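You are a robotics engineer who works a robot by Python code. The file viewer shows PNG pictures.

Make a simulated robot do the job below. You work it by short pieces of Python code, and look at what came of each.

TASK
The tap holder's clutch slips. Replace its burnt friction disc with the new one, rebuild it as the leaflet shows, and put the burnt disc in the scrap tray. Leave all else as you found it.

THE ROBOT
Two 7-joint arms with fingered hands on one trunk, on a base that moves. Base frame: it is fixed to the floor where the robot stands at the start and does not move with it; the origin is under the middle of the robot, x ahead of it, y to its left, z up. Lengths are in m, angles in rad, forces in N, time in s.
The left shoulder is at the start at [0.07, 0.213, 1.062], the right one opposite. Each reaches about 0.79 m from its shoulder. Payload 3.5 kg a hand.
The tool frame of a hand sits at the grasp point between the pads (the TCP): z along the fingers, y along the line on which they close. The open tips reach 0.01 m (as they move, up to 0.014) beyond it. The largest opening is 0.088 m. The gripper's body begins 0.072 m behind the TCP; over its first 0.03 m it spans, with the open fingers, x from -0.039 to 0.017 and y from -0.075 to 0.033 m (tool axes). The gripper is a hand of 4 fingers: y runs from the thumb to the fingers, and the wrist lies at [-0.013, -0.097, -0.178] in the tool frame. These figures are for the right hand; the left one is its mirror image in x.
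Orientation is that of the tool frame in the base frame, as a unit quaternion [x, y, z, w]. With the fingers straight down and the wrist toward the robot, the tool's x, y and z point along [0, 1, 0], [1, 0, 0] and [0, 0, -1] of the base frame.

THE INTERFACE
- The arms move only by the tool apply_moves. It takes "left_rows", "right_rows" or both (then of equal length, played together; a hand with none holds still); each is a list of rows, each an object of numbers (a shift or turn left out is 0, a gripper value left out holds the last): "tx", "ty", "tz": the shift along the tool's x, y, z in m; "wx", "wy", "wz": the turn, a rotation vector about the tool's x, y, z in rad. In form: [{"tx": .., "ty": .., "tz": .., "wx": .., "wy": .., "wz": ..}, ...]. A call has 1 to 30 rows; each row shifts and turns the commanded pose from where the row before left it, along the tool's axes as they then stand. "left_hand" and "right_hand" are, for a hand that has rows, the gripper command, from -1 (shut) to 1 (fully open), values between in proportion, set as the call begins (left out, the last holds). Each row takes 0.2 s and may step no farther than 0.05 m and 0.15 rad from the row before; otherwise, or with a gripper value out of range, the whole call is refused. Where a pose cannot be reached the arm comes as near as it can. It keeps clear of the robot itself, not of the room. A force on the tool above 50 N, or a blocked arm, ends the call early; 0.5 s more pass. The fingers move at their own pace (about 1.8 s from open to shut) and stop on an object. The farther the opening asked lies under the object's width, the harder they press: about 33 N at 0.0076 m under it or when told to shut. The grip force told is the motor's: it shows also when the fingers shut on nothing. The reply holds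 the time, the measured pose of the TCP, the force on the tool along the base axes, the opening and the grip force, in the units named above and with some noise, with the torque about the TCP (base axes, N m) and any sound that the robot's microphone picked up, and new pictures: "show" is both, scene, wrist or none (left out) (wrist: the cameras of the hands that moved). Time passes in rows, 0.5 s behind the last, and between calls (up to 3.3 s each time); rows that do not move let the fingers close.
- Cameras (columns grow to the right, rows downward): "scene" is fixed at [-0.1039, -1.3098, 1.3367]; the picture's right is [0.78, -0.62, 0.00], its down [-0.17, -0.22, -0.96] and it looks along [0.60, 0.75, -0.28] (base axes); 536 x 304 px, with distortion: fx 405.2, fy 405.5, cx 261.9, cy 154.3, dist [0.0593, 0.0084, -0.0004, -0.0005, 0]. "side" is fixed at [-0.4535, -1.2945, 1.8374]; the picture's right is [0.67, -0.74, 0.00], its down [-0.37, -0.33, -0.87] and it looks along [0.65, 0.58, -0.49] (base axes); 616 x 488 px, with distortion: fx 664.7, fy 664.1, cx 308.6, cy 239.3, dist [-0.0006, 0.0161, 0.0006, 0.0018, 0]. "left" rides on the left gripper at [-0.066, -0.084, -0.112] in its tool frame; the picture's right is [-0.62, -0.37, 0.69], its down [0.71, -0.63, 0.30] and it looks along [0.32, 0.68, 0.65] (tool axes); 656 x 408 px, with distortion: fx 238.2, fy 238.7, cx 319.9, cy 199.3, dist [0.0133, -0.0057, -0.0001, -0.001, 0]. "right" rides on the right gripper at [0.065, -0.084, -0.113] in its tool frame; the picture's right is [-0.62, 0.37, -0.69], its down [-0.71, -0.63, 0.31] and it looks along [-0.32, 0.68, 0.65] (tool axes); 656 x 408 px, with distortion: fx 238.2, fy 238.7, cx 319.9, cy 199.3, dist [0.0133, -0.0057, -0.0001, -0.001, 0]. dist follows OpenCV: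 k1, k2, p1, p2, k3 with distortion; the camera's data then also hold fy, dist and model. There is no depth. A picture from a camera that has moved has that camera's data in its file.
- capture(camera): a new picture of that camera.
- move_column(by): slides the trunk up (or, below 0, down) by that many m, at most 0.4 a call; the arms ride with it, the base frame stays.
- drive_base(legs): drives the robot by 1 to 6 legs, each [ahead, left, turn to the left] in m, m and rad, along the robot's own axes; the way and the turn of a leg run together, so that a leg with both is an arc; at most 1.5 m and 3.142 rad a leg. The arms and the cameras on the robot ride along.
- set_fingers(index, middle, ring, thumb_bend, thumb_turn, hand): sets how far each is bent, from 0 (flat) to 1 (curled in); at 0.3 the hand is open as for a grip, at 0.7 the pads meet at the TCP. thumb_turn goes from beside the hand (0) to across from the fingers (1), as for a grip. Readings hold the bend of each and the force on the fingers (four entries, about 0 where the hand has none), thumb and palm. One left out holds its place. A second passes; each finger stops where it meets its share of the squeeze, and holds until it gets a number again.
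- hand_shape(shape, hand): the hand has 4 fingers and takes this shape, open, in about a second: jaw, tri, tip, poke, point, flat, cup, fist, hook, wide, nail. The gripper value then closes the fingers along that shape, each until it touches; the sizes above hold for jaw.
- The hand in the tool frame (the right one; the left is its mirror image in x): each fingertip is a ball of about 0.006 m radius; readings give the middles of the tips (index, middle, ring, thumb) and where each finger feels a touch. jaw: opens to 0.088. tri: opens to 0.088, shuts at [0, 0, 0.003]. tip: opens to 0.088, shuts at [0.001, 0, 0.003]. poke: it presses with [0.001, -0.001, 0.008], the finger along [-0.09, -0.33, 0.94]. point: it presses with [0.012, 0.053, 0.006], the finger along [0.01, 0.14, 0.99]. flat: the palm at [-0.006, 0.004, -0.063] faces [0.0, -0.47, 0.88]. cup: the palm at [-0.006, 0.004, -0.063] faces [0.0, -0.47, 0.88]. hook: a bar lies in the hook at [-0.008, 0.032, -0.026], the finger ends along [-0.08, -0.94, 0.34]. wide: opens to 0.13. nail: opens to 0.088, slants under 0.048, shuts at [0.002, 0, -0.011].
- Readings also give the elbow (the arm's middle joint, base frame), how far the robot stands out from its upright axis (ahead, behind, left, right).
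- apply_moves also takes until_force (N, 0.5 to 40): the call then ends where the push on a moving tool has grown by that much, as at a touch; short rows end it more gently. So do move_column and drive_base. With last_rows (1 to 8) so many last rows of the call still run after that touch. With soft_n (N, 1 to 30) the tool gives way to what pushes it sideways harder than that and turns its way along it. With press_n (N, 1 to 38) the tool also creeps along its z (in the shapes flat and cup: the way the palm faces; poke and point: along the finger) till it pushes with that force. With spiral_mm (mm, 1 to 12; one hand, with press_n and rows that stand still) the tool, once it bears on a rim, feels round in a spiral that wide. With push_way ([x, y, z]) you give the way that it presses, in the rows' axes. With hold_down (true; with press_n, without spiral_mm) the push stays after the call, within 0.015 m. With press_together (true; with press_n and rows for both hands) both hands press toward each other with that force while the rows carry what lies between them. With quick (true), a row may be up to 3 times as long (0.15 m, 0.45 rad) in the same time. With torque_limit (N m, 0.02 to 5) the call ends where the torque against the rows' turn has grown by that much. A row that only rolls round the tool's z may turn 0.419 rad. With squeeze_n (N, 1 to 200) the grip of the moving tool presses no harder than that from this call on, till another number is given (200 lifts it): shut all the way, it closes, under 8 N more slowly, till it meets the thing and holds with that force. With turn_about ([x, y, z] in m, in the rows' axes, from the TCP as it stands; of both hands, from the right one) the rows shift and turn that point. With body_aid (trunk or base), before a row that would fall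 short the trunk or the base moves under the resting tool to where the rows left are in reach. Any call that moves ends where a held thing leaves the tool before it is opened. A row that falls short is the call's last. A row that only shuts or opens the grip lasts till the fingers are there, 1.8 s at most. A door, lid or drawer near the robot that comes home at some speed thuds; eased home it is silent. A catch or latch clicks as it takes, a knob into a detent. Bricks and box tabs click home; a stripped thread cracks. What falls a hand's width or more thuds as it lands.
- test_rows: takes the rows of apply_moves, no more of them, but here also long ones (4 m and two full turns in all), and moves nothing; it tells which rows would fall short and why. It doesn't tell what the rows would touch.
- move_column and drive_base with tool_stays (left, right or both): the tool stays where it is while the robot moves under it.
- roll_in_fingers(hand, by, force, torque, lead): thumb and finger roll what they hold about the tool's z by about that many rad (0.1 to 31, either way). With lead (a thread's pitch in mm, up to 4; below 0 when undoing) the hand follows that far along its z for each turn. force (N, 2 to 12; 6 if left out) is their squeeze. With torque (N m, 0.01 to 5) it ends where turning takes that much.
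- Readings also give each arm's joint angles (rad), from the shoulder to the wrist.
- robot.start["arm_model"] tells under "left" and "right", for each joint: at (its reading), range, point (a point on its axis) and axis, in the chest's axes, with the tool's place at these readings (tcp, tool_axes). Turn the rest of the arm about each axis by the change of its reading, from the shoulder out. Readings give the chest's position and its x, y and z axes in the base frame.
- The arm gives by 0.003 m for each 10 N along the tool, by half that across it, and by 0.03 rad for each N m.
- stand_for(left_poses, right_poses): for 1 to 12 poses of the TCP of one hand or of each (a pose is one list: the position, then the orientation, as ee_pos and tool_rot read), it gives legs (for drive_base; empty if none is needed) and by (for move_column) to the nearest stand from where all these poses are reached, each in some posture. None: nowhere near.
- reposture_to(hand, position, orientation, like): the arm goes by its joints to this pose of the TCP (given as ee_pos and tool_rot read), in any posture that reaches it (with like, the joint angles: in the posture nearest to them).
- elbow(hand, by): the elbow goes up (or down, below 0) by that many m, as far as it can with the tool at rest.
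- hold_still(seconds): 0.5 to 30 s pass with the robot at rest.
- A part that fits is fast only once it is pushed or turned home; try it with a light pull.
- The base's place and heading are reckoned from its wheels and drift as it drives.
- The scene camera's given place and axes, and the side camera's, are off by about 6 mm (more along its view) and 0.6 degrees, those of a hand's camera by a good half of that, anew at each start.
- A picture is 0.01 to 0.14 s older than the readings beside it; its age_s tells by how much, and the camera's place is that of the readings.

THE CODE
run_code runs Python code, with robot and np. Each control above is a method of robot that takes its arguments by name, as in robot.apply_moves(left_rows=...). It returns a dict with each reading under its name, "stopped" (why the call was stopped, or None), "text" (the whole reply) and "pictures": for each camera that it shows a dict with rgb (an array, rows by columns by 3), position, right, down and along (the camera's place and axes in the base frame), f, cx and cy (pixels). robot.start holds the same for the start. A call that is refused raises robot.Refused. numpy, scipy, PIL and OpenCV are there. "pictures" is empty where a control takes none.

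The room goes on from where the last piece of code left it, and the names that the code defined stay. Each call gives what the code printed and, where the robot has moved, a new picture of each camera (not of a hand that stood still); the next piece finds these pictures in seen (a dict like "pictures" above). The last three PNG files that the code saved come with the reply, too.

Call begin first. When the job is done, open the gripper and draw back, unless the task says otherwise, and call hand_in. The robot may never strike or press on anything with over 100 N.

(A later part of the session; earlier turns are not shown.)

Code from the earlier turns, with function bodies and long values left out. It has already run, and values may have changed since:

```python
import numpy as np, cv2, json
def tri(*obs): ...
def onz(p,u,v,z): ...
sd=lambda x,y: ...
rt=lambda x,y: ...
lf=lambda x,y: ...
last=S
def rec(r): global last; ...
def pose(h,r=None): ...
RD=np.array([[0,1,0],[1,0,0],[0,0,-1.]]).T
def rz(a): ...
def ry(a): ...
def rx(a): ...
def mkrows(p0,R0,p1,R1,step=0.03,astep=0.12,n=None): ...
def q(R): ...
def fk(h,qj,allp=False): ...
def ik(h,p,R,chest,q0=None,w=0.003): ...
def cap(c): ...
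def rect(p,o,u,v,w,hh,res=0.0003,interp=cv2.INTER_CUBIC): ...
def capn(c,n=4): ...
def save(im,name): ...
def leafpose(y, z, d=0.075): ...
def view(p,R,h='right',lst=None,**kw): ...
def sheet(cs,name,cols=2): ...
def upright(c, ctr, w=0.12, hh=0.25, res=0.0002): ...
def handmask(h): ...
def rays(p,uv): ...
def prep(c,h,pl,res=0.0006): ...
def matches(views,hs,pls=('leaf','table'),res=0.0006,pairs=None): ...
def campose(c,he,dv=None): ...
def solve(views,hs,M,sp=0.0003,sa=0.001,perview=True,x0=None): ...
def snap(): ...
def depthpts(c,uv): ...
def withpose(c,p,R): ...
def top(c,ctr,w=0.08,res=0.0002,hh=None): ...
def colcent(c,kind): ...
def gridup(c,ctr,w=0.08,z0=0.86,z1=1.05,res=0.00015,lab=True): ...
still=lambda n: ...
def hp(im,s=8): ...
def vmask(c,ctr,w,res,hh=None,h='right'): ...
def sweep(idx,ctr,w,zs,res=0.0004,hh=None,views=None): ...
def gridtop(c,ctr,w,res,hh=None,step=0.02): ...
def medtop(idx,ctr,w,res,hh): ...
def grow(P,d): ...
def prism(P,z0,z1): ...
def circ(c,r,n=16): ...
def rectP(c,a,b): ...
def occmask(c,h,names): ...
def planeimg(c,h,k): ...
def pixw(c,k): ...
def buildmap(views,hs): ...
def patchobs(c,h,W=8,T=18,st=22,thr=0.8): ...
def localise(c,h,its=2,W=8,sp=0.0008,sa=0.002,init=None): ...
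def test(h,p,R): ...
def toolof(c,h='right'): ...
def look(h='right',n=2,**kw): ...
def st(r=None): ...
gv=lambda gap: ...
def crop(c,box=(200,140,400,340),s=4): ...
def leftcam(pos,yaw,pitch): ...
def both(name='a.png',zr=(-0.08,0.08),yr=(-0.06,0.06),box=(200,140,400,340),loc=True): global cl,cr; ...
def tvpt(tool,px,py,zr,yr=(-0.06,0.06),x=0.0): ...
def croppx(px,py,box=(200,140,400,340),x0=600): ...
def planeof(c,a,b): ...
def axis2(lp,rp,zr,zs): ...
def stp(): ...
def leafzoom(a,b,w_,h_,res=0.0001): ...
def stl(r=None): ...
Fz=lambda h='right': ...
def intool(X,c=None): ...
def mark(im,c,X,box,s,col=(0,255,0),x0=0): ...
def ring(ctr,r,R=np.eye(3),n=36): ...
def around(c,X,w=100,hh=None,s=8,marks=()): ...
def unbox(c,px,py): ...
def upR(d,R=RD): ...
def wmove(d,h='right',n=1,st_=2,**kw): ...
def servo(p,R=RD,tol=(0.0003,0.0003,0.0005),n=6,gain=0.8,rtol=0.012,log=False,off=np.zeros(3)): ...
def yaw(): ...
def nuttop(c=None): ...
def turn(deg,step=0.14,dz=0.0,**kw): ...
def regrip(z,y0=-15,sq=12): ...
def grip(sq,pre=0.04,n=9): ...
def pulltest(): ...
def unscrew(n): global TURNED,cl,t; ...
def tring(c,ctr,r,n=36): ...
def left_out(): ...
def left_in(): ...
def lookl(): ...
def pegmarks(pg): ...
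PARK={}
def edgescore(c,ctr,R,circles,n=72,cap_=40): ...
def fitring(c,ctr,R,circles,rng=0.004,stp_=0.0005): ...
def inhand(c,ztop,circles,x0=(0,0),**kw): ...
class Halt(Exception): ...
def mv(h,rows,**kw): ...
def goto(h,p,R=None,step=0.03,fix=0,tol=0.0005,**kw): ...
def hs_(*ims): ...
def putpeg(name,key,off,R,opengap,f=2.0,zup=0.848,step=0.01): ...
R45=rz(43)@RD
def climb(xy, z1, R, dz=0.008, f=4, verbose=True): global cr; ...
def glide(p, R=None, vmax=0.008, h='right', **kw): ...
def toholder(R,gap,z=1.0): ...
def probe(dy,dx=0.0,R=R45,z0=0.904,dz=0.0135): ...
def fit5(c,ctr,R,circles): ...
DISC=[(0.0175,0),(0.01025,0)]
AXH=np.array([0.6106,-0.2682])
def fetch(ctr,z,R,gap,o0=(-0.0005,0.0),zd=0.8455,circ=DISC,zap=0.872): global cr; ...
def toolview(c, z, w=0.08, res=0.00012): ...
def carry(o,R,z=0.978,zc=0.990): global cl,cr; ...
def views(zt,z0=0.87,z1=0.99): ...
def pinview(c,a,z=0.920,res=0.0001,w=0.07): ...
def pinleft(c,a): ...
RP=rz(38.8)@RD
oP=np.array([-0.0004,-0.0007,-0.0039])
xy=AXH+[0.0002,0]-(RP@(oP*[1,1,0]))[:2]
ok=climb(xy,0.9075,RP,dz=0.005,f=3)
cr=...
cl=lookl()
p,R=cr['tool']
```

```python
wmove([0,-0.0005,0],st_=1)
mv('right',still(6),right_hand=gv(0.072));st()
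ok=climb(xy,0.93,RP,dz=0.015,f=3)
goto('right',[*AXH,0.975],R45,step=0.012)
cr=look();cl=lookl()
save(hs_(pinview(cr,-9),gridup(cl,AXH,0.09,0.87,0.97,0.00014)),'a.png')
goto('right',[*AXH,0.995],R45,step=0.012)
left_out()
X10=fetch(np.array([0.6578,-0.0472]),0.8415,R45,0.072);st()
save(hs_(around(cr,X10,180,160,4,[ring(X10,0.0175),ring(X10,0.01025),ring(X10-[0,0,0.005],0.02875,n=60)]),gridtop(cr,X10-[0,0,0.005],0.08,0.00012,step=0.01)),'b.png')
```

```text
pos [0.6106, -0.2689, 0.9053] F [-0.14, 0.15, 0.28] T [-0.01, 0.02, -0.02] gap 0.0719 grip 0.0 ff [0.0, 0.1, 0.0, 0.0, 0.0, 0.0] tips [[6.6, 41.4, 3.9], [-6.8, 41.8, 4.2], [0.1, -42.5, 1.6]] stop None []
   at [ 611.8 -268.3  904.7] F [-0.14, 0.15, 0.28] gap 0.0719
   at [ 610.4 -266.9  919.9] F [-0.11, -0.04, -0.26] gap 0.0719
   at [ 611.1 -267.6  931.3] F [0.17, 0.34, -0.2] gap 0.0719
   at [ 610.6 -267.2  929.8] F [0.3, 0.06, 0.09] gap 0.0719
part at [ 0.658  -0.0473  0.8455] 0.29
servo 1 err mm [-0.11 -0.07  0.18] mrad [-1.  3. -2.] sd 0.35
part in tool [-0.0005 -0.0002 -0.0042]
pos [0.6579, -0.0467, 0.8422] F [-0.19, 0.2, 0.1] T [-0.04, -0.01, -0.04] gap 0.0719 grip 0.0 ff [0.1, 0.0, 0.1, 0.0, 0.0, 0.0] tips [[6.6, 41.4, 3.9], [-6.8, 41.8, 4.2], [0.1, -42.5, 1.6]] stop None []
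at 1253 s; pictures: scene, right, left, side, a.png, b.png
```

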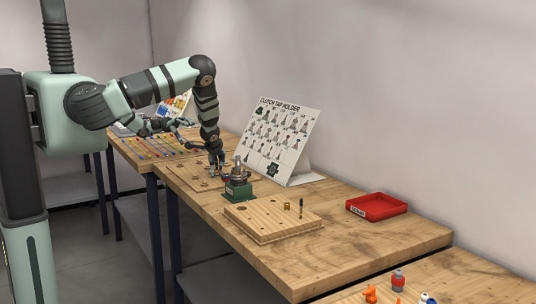

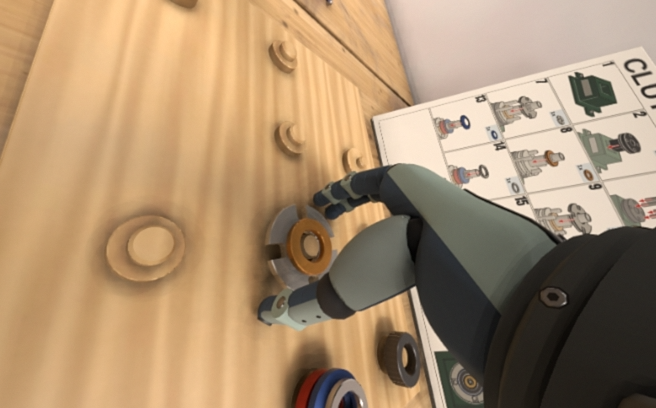

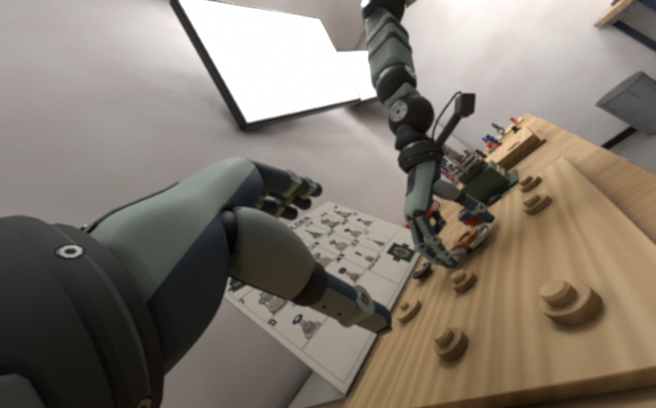

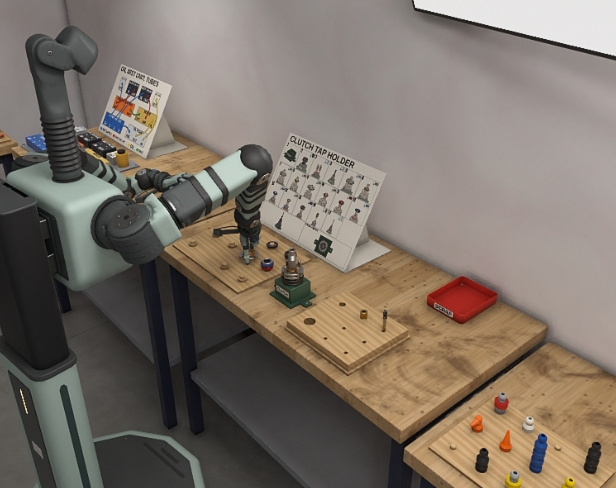

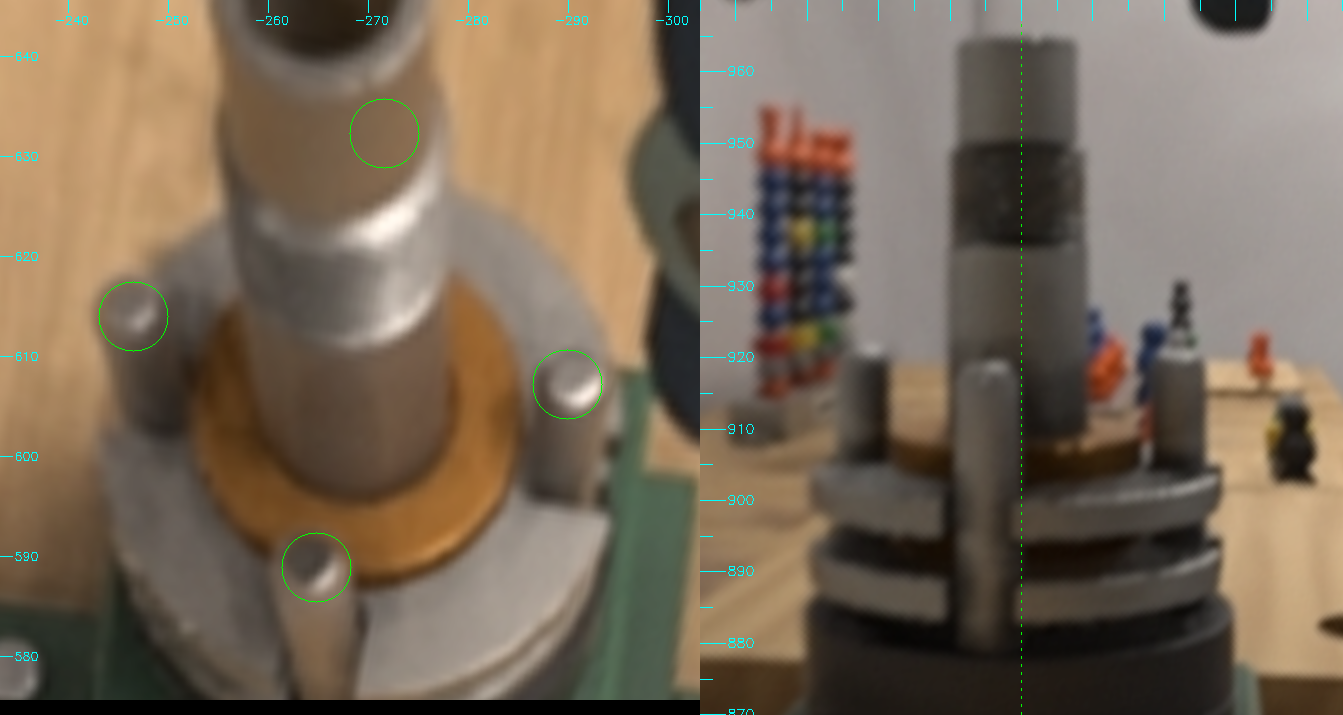

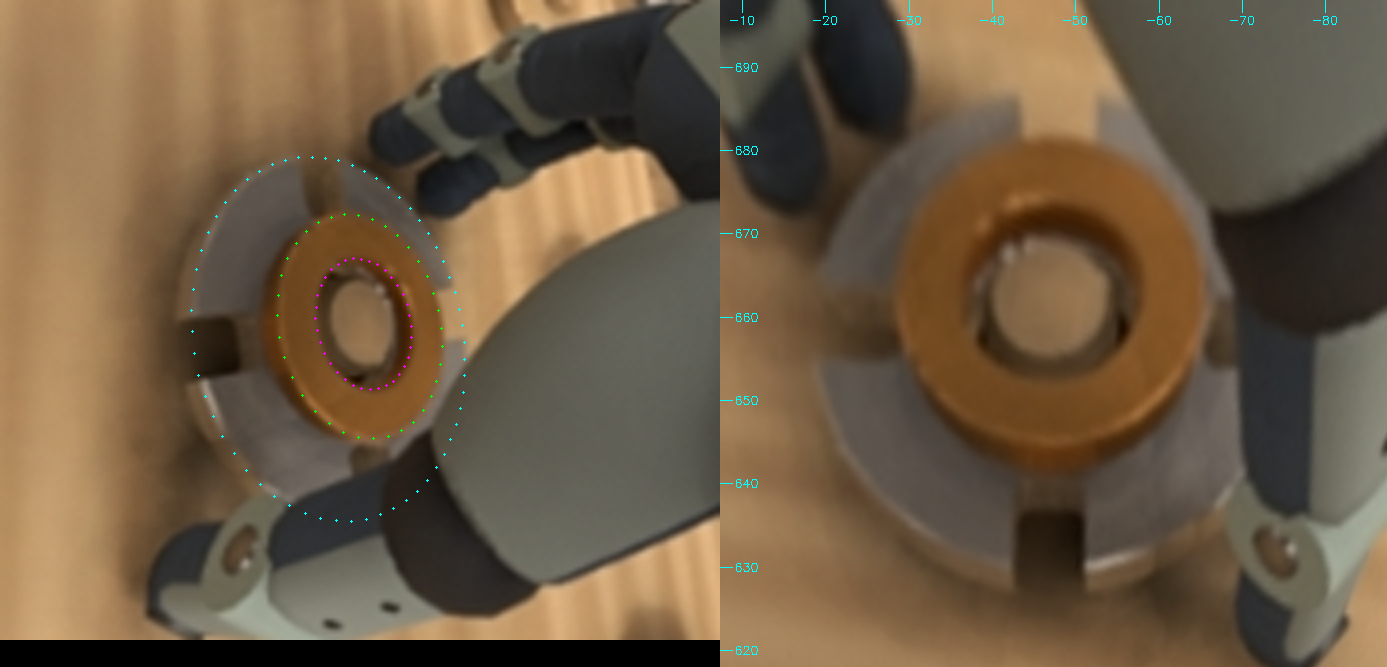

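```python
mv('right',still(9),right_hand=-1,squeeze_n=10);st()
cr=look();zt=intool(X10,cr)[2];o,mk=inhand(cr,zt,DISC);print(o)
wmove([0,0,0.018],n=9,st_=3);st()
cr=look();o,mk=inhand(cr,zt,DISC,x0=o[:2]);print(o,cr['tool'][0],yaw())
assert Fz()<-0.4 and 0.048<last['right_finger_gap']<0.055
oP=o.copy();RP=rz(34.9)@RD
carry(oP,RP);st()
o,mk=inhand(cr,oP[2],DISC,x0=oP[:2]);print(o,cr['tool'][0]+cr['tool'][1]@o)
views(oP[2]+0.005)
```

```text
pos [0.6582, -0.0465, 0.8425] F [0.02, -0.13, -0.13] T [0.0, -0.04, -0.02] gap 0.0527 grip 9.7 ff [4.1, 5.0, 0.1, 0.0, 8.7, 0.1] tips [[8.1, 31.8, 4.0], [-7.4, 32.9, 3.0], [-0.3, -32.0, 3.1]] stop None [('right_touch', [[0.0068, 0.0271, 0.0033], [-0.0071, 0.029, 0.003], None, [0.0001, -0.0284, 0.0029]])]
[-0.0009 -0.0001 -0.0039]
pos [0.6591, -0.0469, 0.8602] F [-0.18, 0.01, -0.83] T [-0.01, -0.01, 0.0] gap 0.0534 grip 9.5 ff [4.1, 4.4, 0.0, 0.0, 8.5, 0.0] tips [[6.6, 32.4, 3.6], [-6.5, 31.6, 2.8], [1.8, -31.9, 3.0]] stop None [('right_touch', [[0.0078, 0.0279, 0.0039], [-0.0072, 0.0276, 0.0032], None, [0.001, -0.0278, 0.003]])]
[-0.0005 -0.0007 -0.0039] [ 0.6594 -0.0469  0.8599] 42.97080853260936
servo 5 err mm [0.48 0.24 0.03] mrad [ 4. -4. -3.] sd 0.2
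pos [0.6106, -0.268, 0.9784] F [-0.08, -0.2, -0.24] T [-0.02, 0.03, -0.02] gap 0.0524 grip 9.5 ff [4.0, 5.0, 0.1, 0.0, 9.0, 0.0] tips [[7.8, 32.0, 3.7], [-7.7, 31.9, 2.7], [1.2, -32.4, 2.7]] stop None [('right_touch', [[0.0071, 0.0287, 0.004], [-0.0073, 0.0281, 0.0034], None, [0.0005, -0.0281, 0.003]])]
[-0.0011 -0.0008 -0.0039] [ 0.6104 -0.269   0.9819]
at 1279 s; pictures: scene, right, left, side, a.png
```

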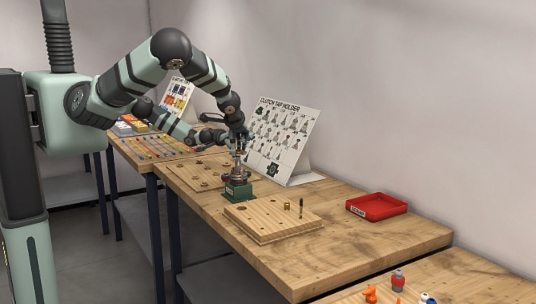

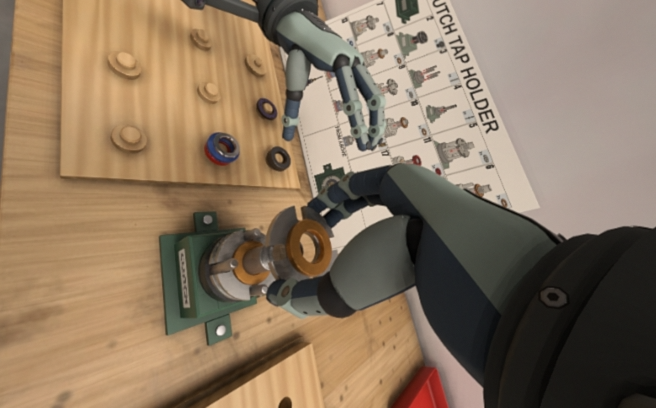

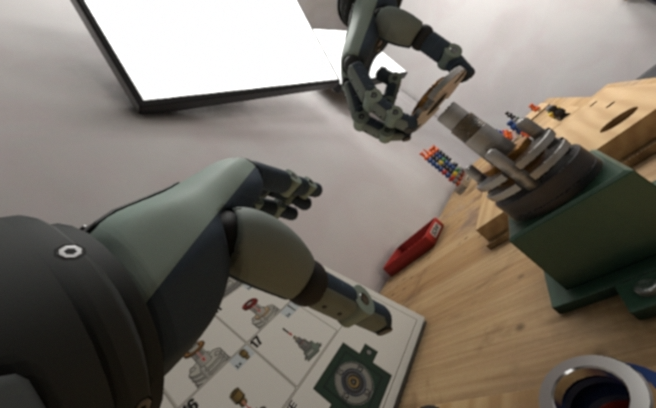

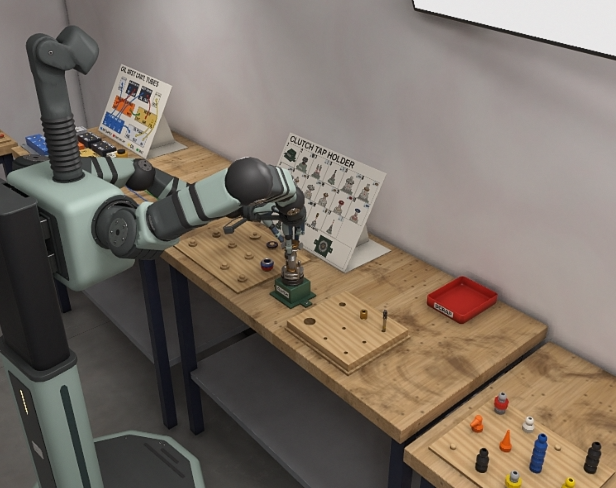

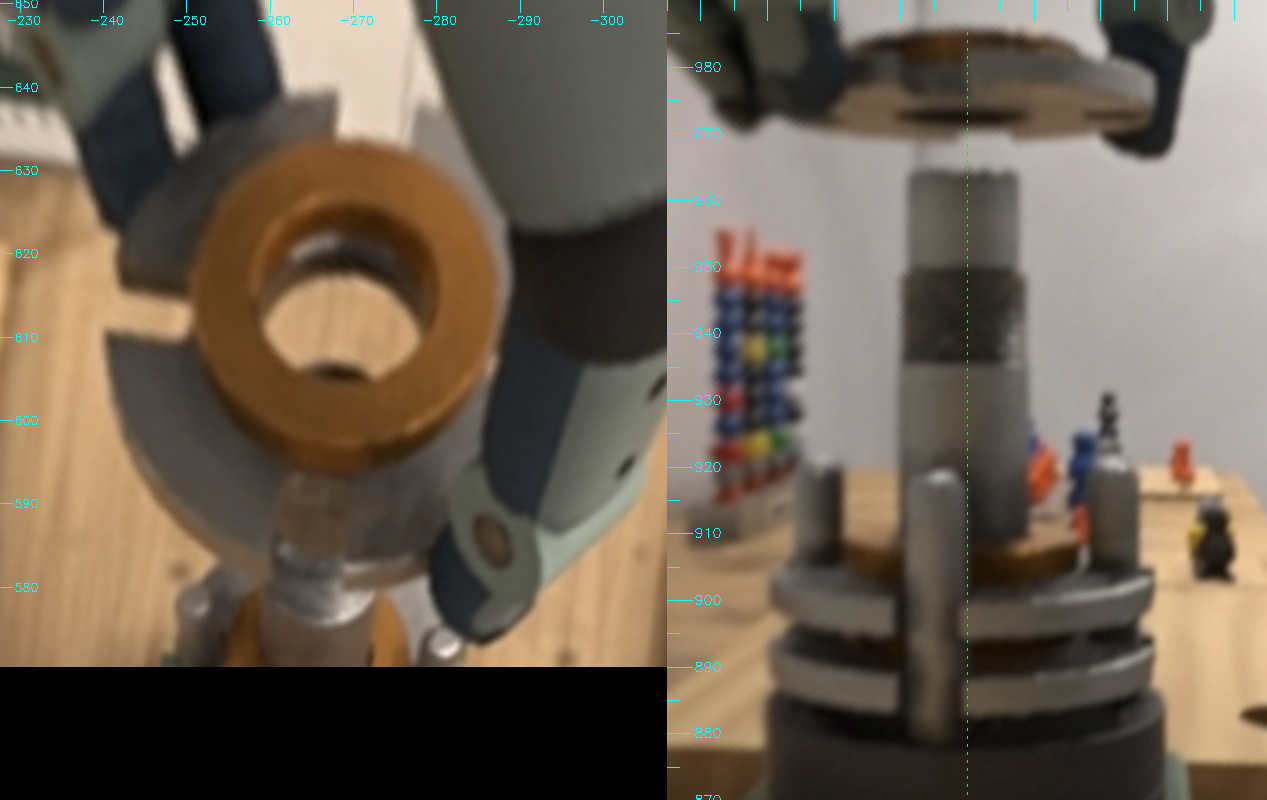

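```python
RP=rz(34.1)@RD;oP=np.array([-0.0009,-0.0006,-0.0039])
xy=AXH+[0.0002,0.0001]-(RP@(oP*[1,1,0]))[:2]
cr=servo([*xy,0.976],RP,tol=(0.0004,0.0004,0.002),n=2,rtol=0.006)
ok=climb(xy,0.9595,RP,dz=0.008,f=2)
if ok:
    cr=servo([*xy,0.959],RP,tol=(0.0003,0.0003,0.001),n=4,rtol=0.008)
    ok=climb(xy,0.9285,RP,dz=0.006,f=2.5)
cl=lookl();st()
p,R=cr['tool']
save(hs_(gridtop(cr,[*AXH,p[2]-0.0011],0.08,0.00012,step=0.01),gridup(cl,AXH,0.09,0.87,0.99,0.00015)),'a.png')
```

```text
servo 2 err mm [-0.9   0.35  0.21] mrad [ 1. -0. -3.] sd 0.2
   at [ 611.7 -267.4  975.8] F [0.53, 0.11, -1.01] gap 0.0524
   at [ 609.8 -268.   967.1] F [-0.23, -0.08, -0.88] gap 0.053
   at [ 610.5 -265.9  960.1] F [0.24, -0.09, -0.99] gap 0.053
servo 4 err mm [-1.09 -0.12  0.04] mrad [-0. -0. -2.] sd 0.18
   at [ 611.9 -266.9  959. ] F [-0.39, 0.36, -0.97] gap 0.0533
   at [ 610.3 -266.8  953.2] F [-0.29, 0.18, -1.25] gap 0.0533
   at [ 610.3 -266.7  947.3] F [0.01, -0.28, -0.73] gap 0.0533
   at [ 611.1 -266.7  941.1] F [-0.93, -0.05, -0.75] gap 0.0533
   at [ 610.3 -266.9  935.8] F [-0.18, -0.02, -0.96] gap 0.0522
   at [ 611.3 -266.1  928.7] F [-0.26, 0.27, -0.97] gap 0.0509
pos [0.6118, -0.2653, 0.9281] F [-0.26, 0.27, -0.97] T [0.0, 0.0, -0.02] gap 0.0509 grip 10.1 ff [4.2, 4.6, 0.1, 0.1, 9.4, 0.1] tips [[7.3, 31.6, 3.0], [-8.0, 31.4, 2.6], [-0.3, -32.9, 1.7]] stop None [('right_touch', [[0.0054, 0.0279, 0.0026], [-0.0066, 0.028, 0.0032], None, [-0.0005, -0.0293, 0.0014]])]
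at 1295 s; pictures: scene, right, side, a.png
```

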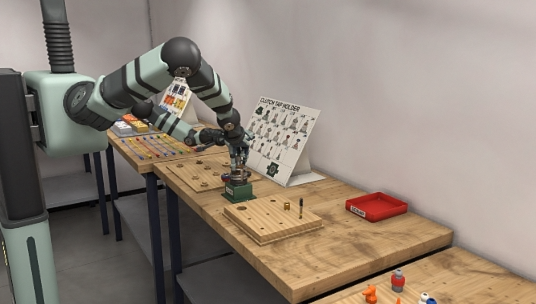

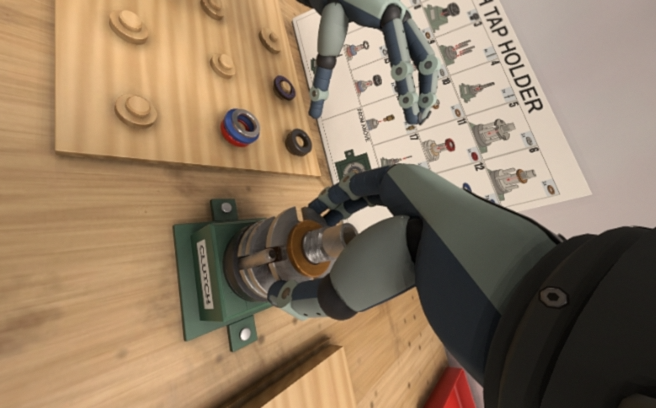

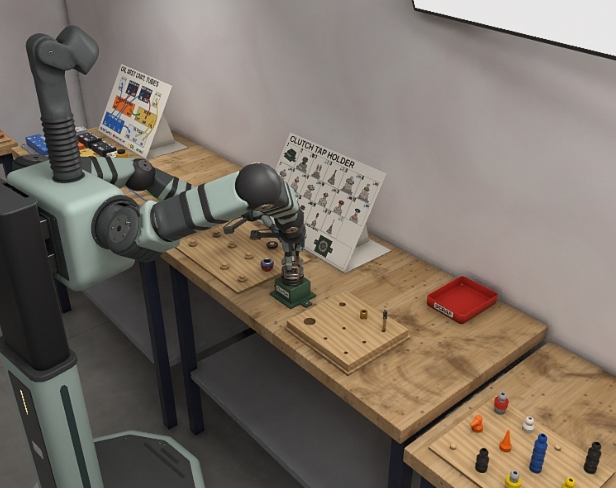

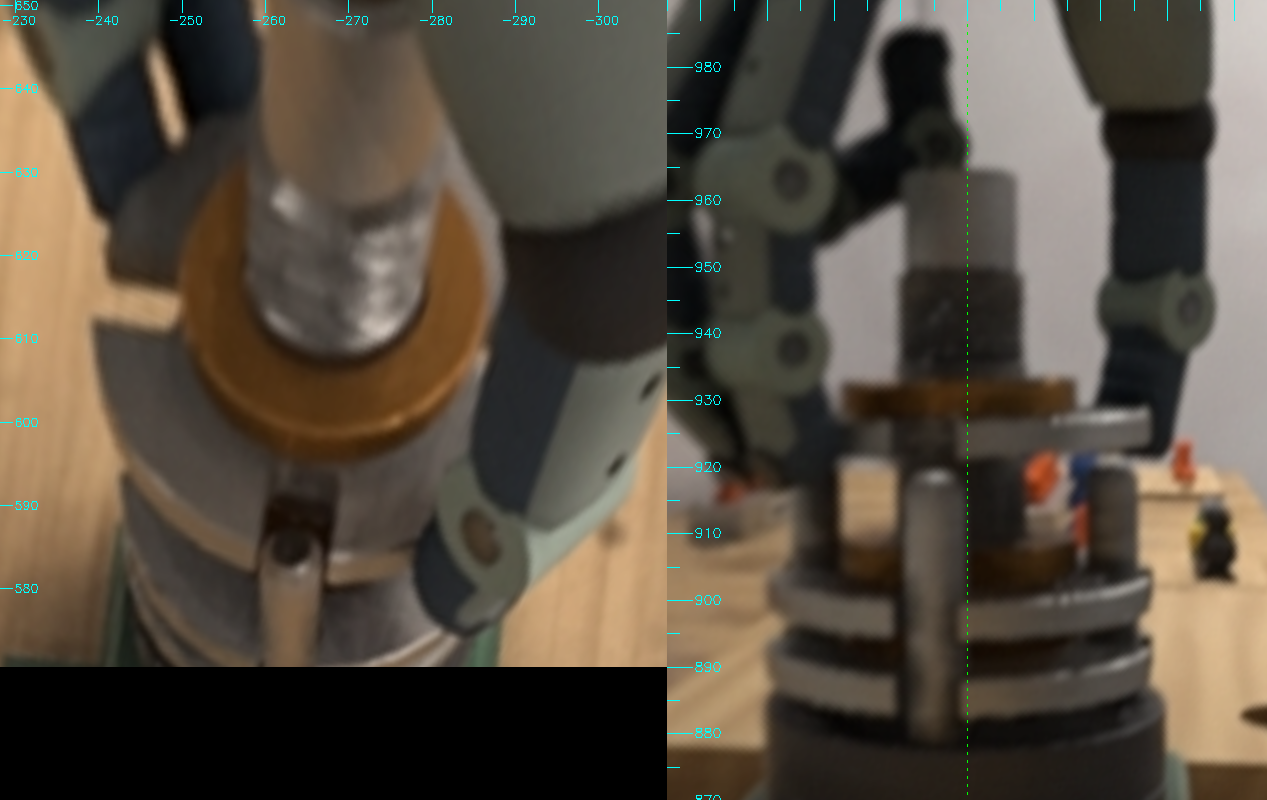

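```python
ok=climb(xy,0.9175,RP,dz=0.0055,f=3)
if ok:
    r=wmove([0,0,-0.005],n=8,st_=3,until_force=2.5);cr=look();print(cr['tool'][0])
cl=lookl();st()
p,R=cr['tool']
save(hs_(gridtop(cr,[*AXH,p[2]-0.0011],0.08,0.00012,step=0.01),gridup(cl,AXH,0.09,0.87,0.99,0.00015)),'a.png')
```

```text
at [ 611.3 -266.1  928.7] F [-0.26, 0.27, -0.97] gap 0.0509
   at [ 611.  -266.6  923.2] F [0.09, 0.54, -1.04] gap 0.0508
   at [ 610.7 -267.1  918.5] F [-0.06, 0.79, -0.83] gap 0.0511
  (touch stop: stopped in row 1)
[ 0.611  -0.268   0.9152]
pos [0.6113, -0.2676, 0.9152] F [-0.56, 1.37, 1.14] T [0.0, -0.02, 0.03] gap 0.0515 grip 9.6 ff [4.4, 5.0, 0.0, 0.1, 8.9, 0.0] tips [[7.0, 32.4, 4.2], [-6.8, 31.7, 2.2], [1.0, -31.7, 2.4]] stop stopped in row 11 (right hand): the force on the tool changed by as much as was asked; the commanded pose now lies on the row's line, as far along as the tool got [('right_touch', [[0.007, 0.0281, 0.0038], [-0.0059, 0.0288, 0.0029], None, [0.0014, -0.0277, 0.0032]])]
at 1301 s; pictures: scene, right, side, a.png
```

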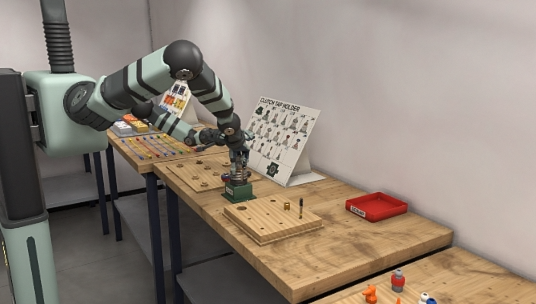

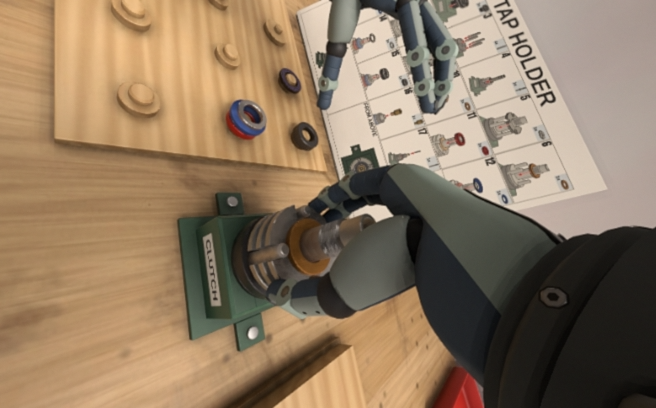

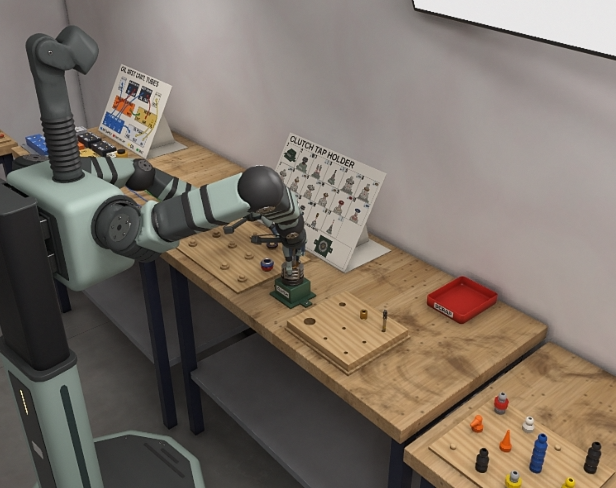

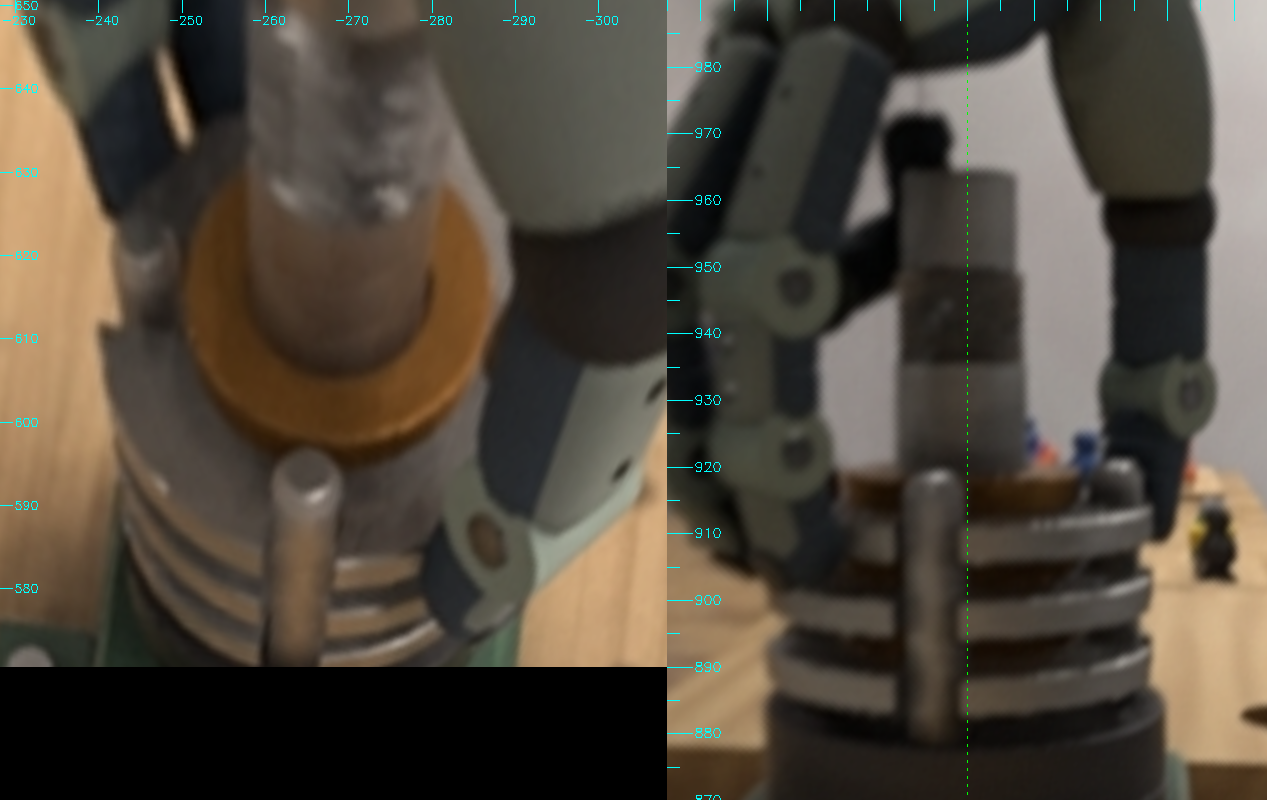

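```python
wmove([0,0.0006,0],st_=1)
mv('right',still(6),right_hand=gv(0.072));st()
ok=climb(xy,0.935,RP,dz=0.015,f=3)
goto('right',[*AXH,0.975],R45,step=0.012)
cr=look();cl=lookl()
save(hs_(pinview(cr,-9),gridup(cl,AXH,0.09,0.87,0.97,0.00014)),'a.png')
goto('right',[*AXH,0.995],R45,step=0.012)
left_out()
Rr=PARK['red']['tool'][1];print(np.degrees(np.arctan2(Rr[1,1],Rr[0,1])))
RC=np.array([0.6486,-0.1335])
goto('right',[*RC,0.995],R45,step=0.025,right_hand=gv(0.05))
goto('right',[*RC,0.885],R45,step=0.02)
cr=look();cl=lookl();print(cr['tool'][0],cr['inf'])
mk=[ring([*RC,0.8576],0.01025),ring([*RC,0.8576],0.015),ring([*RC,0.8355],0.0175),ring([*RC,0.844],0.0175)]
save(hs_(around(cr,np.array([*RC,0.848]),100,100,7,mk),around(cl,np.array([*RC,0.848]),60,60,11,mk)),'b.png')
```

```text
pos [0.6111, -0.2673, 0.9153] F [-0.11, 0.39, 0.12] T [0.03, 0.0, 0.01] gap 0.072 grip 0.1 ff [0.1, 0.0, 0.1, 0.0, 0.1, 0.1] tips [[7.8, 42.0, 4.4], [-7.7, 42.3, 2.4], [-0.7, -43.4, 2.5]] stop None []
   at [ 610.9 -267.7  915.3] F [-0.11, 0.39, 0.12] gap 0.072
   at [ 610.6 -267.5  929.8] F [0.41, 0.09, 0.33] gap 0.072
   at [ 610.6 -267.4  935.1] F [0.09, 0.15, -0.04] gap 0.072
42.67831195943239
[ 0.6497 -0.1369  0.8841] {'n': 755, 'sd': 0.24, 'rms': 0.075, 'd': array([ 0.3,  0.2,  0.9, -1.3,  0. ,  0.5])}
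at 1318 s; pictures: scene, right, left, side, a.png, b.png
```

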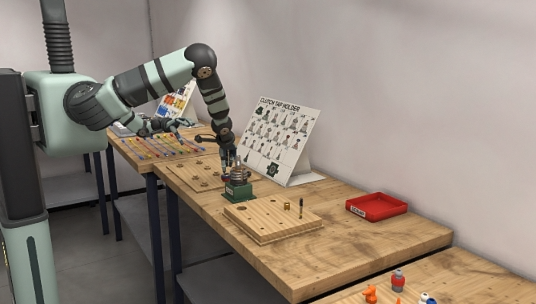

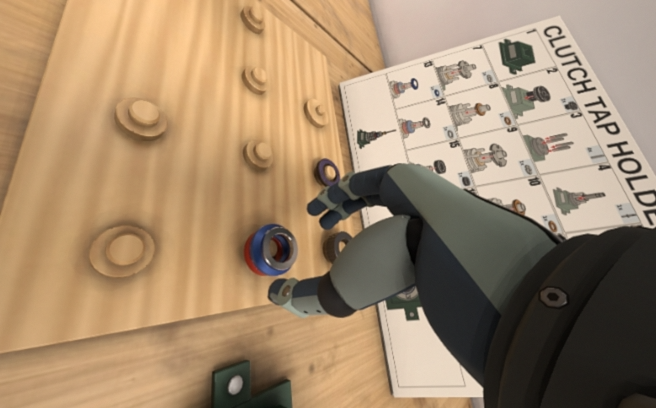

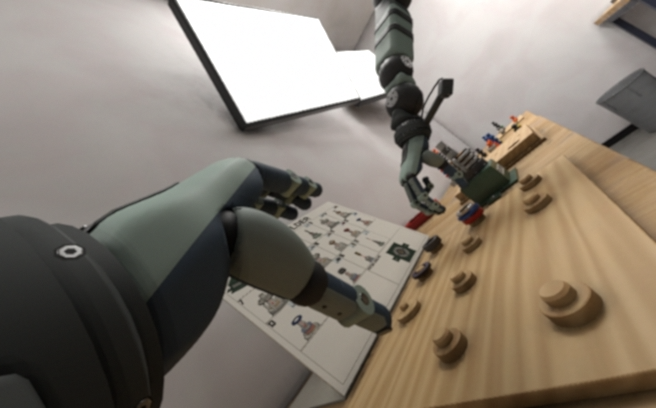

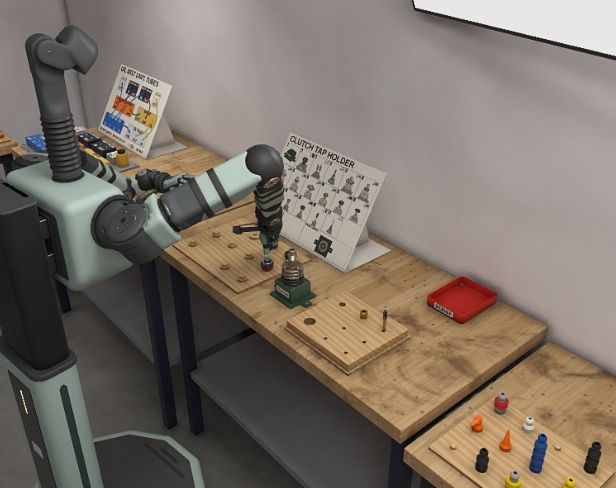

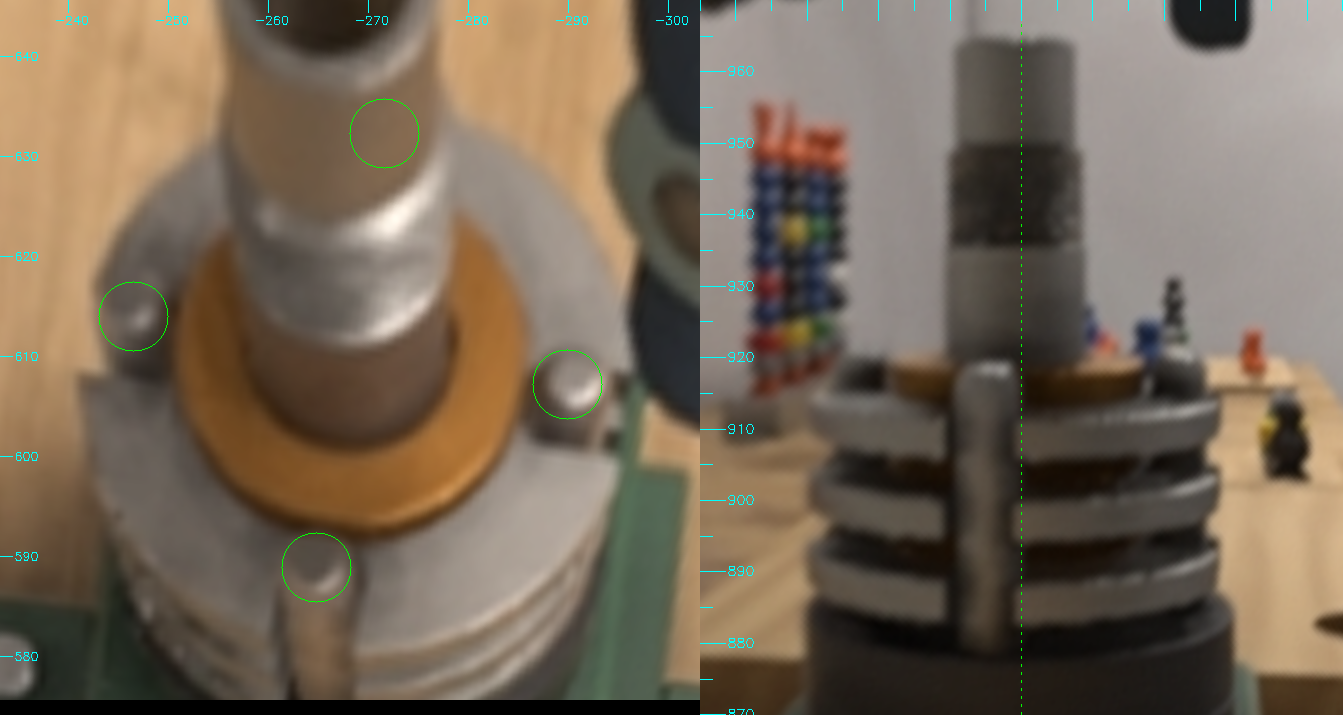

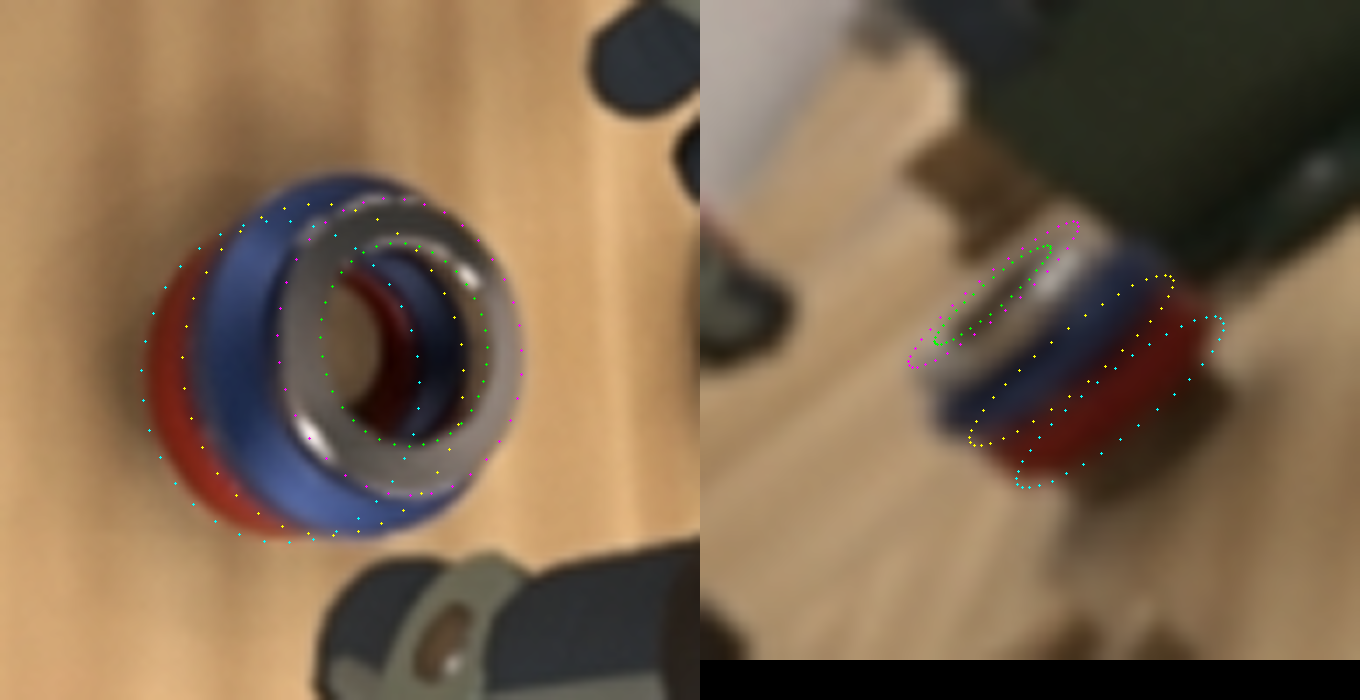

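```python
WASH=[(0.015,0),(0.01025,0)]
Xw=fitring(cr,[*RC,0.8576],np.eye(3),WASH,rng=0.002);print(Xw)
tg=np.array([0.6488,-0.1330,0.870])-R45@np.array([0,-0.0005,0])
cr=servo(tg+[0,0,0.004],R45,tol=(0.0006,0.0006,0.002),n=3)
ok=climb(tg[:2],0.8438,R45,dz=0.008,f=2)
cr=servo([*tg[:2],0.8432],R45,tol=(0.0006,0.0006,0.0005),n=3)
Xw=fitring(cr,Xw,np.eye(3),WASH,rng=0.002);print(Xw,intool(Xw))
mk=[ring(Xw,0.01025),ring(Xw,0.015),ring([*Xw[:2],0.8355],0.0175),ring([*Xw[:2],0.844],0.0175)]
save(around(cr,np.array([*RC,0.848]),140,140,5,mk),'b.png');st()
```

```text
[ 0.6487 -0.134   0.8576]
servo 2 err mm [-0.17  0.    0.05] mrad [-5.  0. -1.] sd 0.24
   at [ 649.3 -132.7  873.9] F [0.32, 0.01, 0.33] gap 0.05
   at [ 648.7 -132.7  865.1] F [0.22, 0.1, 0.2] gap 0.05
   at [ 649.5 -132.1  858.9] F [0.02, -0.14, -0.17] gap 0.05
   at [ 649.2 -133.   849.7] F [0.04, -0.12, -0.34] gap 0.05
   at [ 649.7 -131.4  844.3] F [-0.18, -0.31, -0.31] gap 0.05
servo 1 err mm [ 0.   -0.57  0.09] mrad [-5. -0. -1.] sd 0.22
[ 0.6485 -0.1328  0.8576] [-0.0001 -0.001  -0.0145]
pos [0.6491, -0.1327, 0.8436] F [-0.17, 0.19, -0.14] T [0.01, 0.02, -0.01] gap 0.05 grip 0.2 ff [0.0, 0.0, 0.1, 0.1, 0.0, 0.0] tips [[7.2, 30.7, 4.4], [-7.0, 30.6, 2.3], [0.6, -31.1, 2.9]] stop None []
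at 1327 s; pictures: scene, right, side, b.png
```

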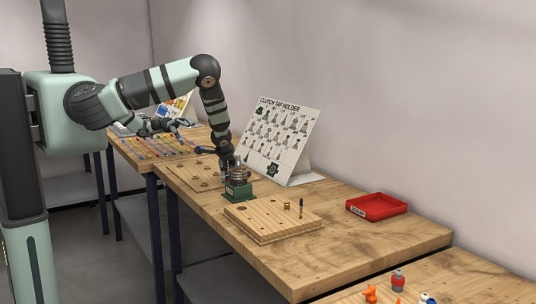

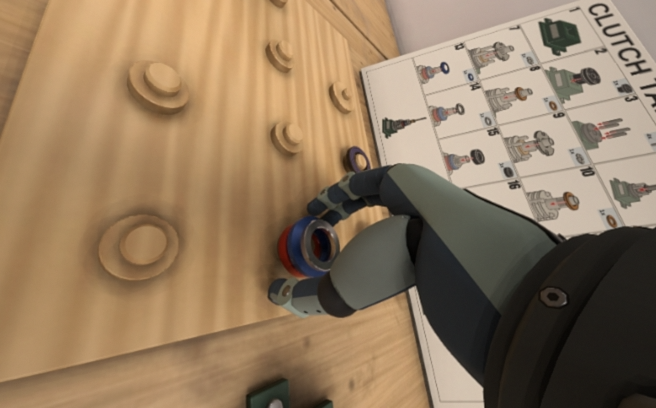

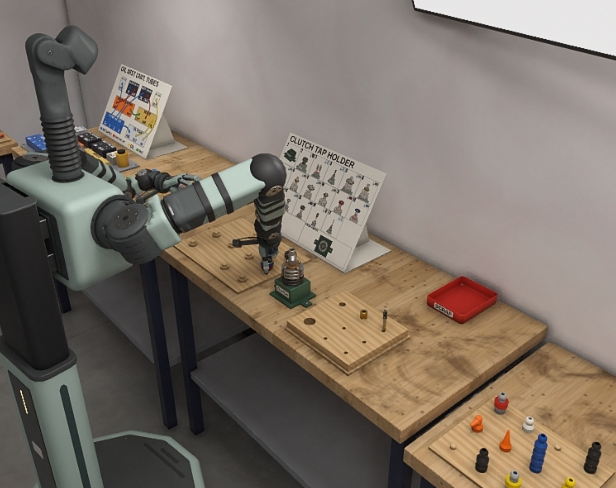

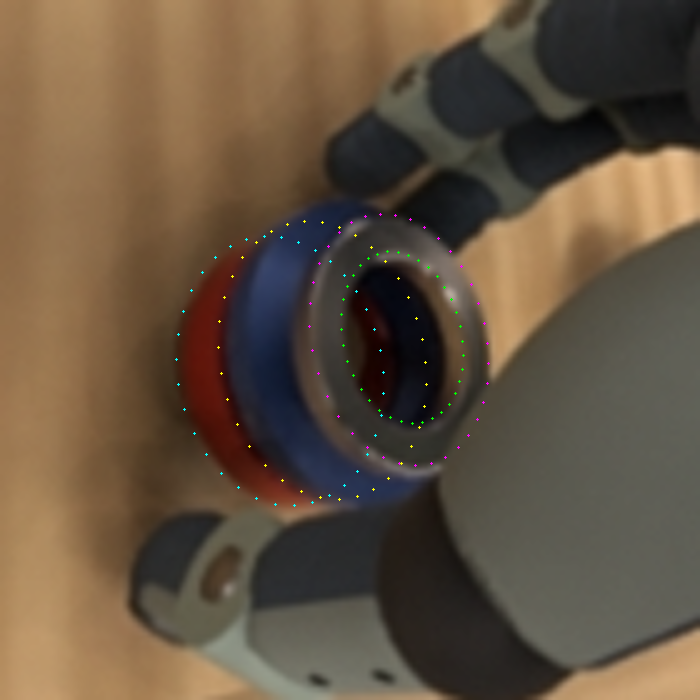

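```python
mv('right',still(9),right_hand=-1,squeeze_n=6);st()
cr=look();zt=intool(Xw,cr)[2];o,mk=inhand(cr,zt,WASH,rng=0.002);print(o)
im1=around(cr,cr['tool'][0],140,140,5,mk)
wmove([0,0,0.014],n=9,st_=3);st()
cr=look();o,mk=inhand(cr,zt,WASH,x0=o[:2],rng=0.002);print(o,cr['tool'][0],yaw())
p,R=cr['tool'];save(hs_(im1,around(cr,p,140,140,5,mk+[ring(p+R@(o+[0,0,0.0221]),0.0175)])),'a.png')
```

```text
pos [0.6491, -0.1329, 0.8435] F [-0.01, 0.83, 0.31] T [0.02, -0.01, -0.01] gap 0.0262 grip 5.8 ff [4.0, 4.0, 0.0, 0.1, 6.6, 0.0] tips [[6.9, 18.1, 4.8], [-7.2, 19.2, 3.2], [0.1, -21.7, 3.2]] stop None [('right_touch', [[0.0058, 0.0156, 0.0046], [-0.0059, 0.0149, 0.003], None, [-0.0004, -0.0177, 0.0031]])]
[-0.0005 -0.002  -0.0146]
pos [0.6475, -0.1317, 0.8574] F [-0.14, 0.11, -1.05] T [0.01, 0.01, -0.01] gap 0.0261 grip 5.6 ff [3.5, 3.6, 0.0, 0.0, 6.8, 0.1] tips [[6.9, 18.1, 4.8], [-7.2, 19.2, 3.2], [0.1, -21.7, 3.2]] stop None [('right_touch', [[0.0052, 0.0154, 0.0042], [-0.0072, 0.0149, 0.003], None, [-0.0003, -0.018, 0.0034]])]
[-0.0002 -0.0011 -0.0146] [ 0.6476 -0.1319  0.8574] 42.97091707886912
at 1333 s; pictures: scene, right, side, a.png
```

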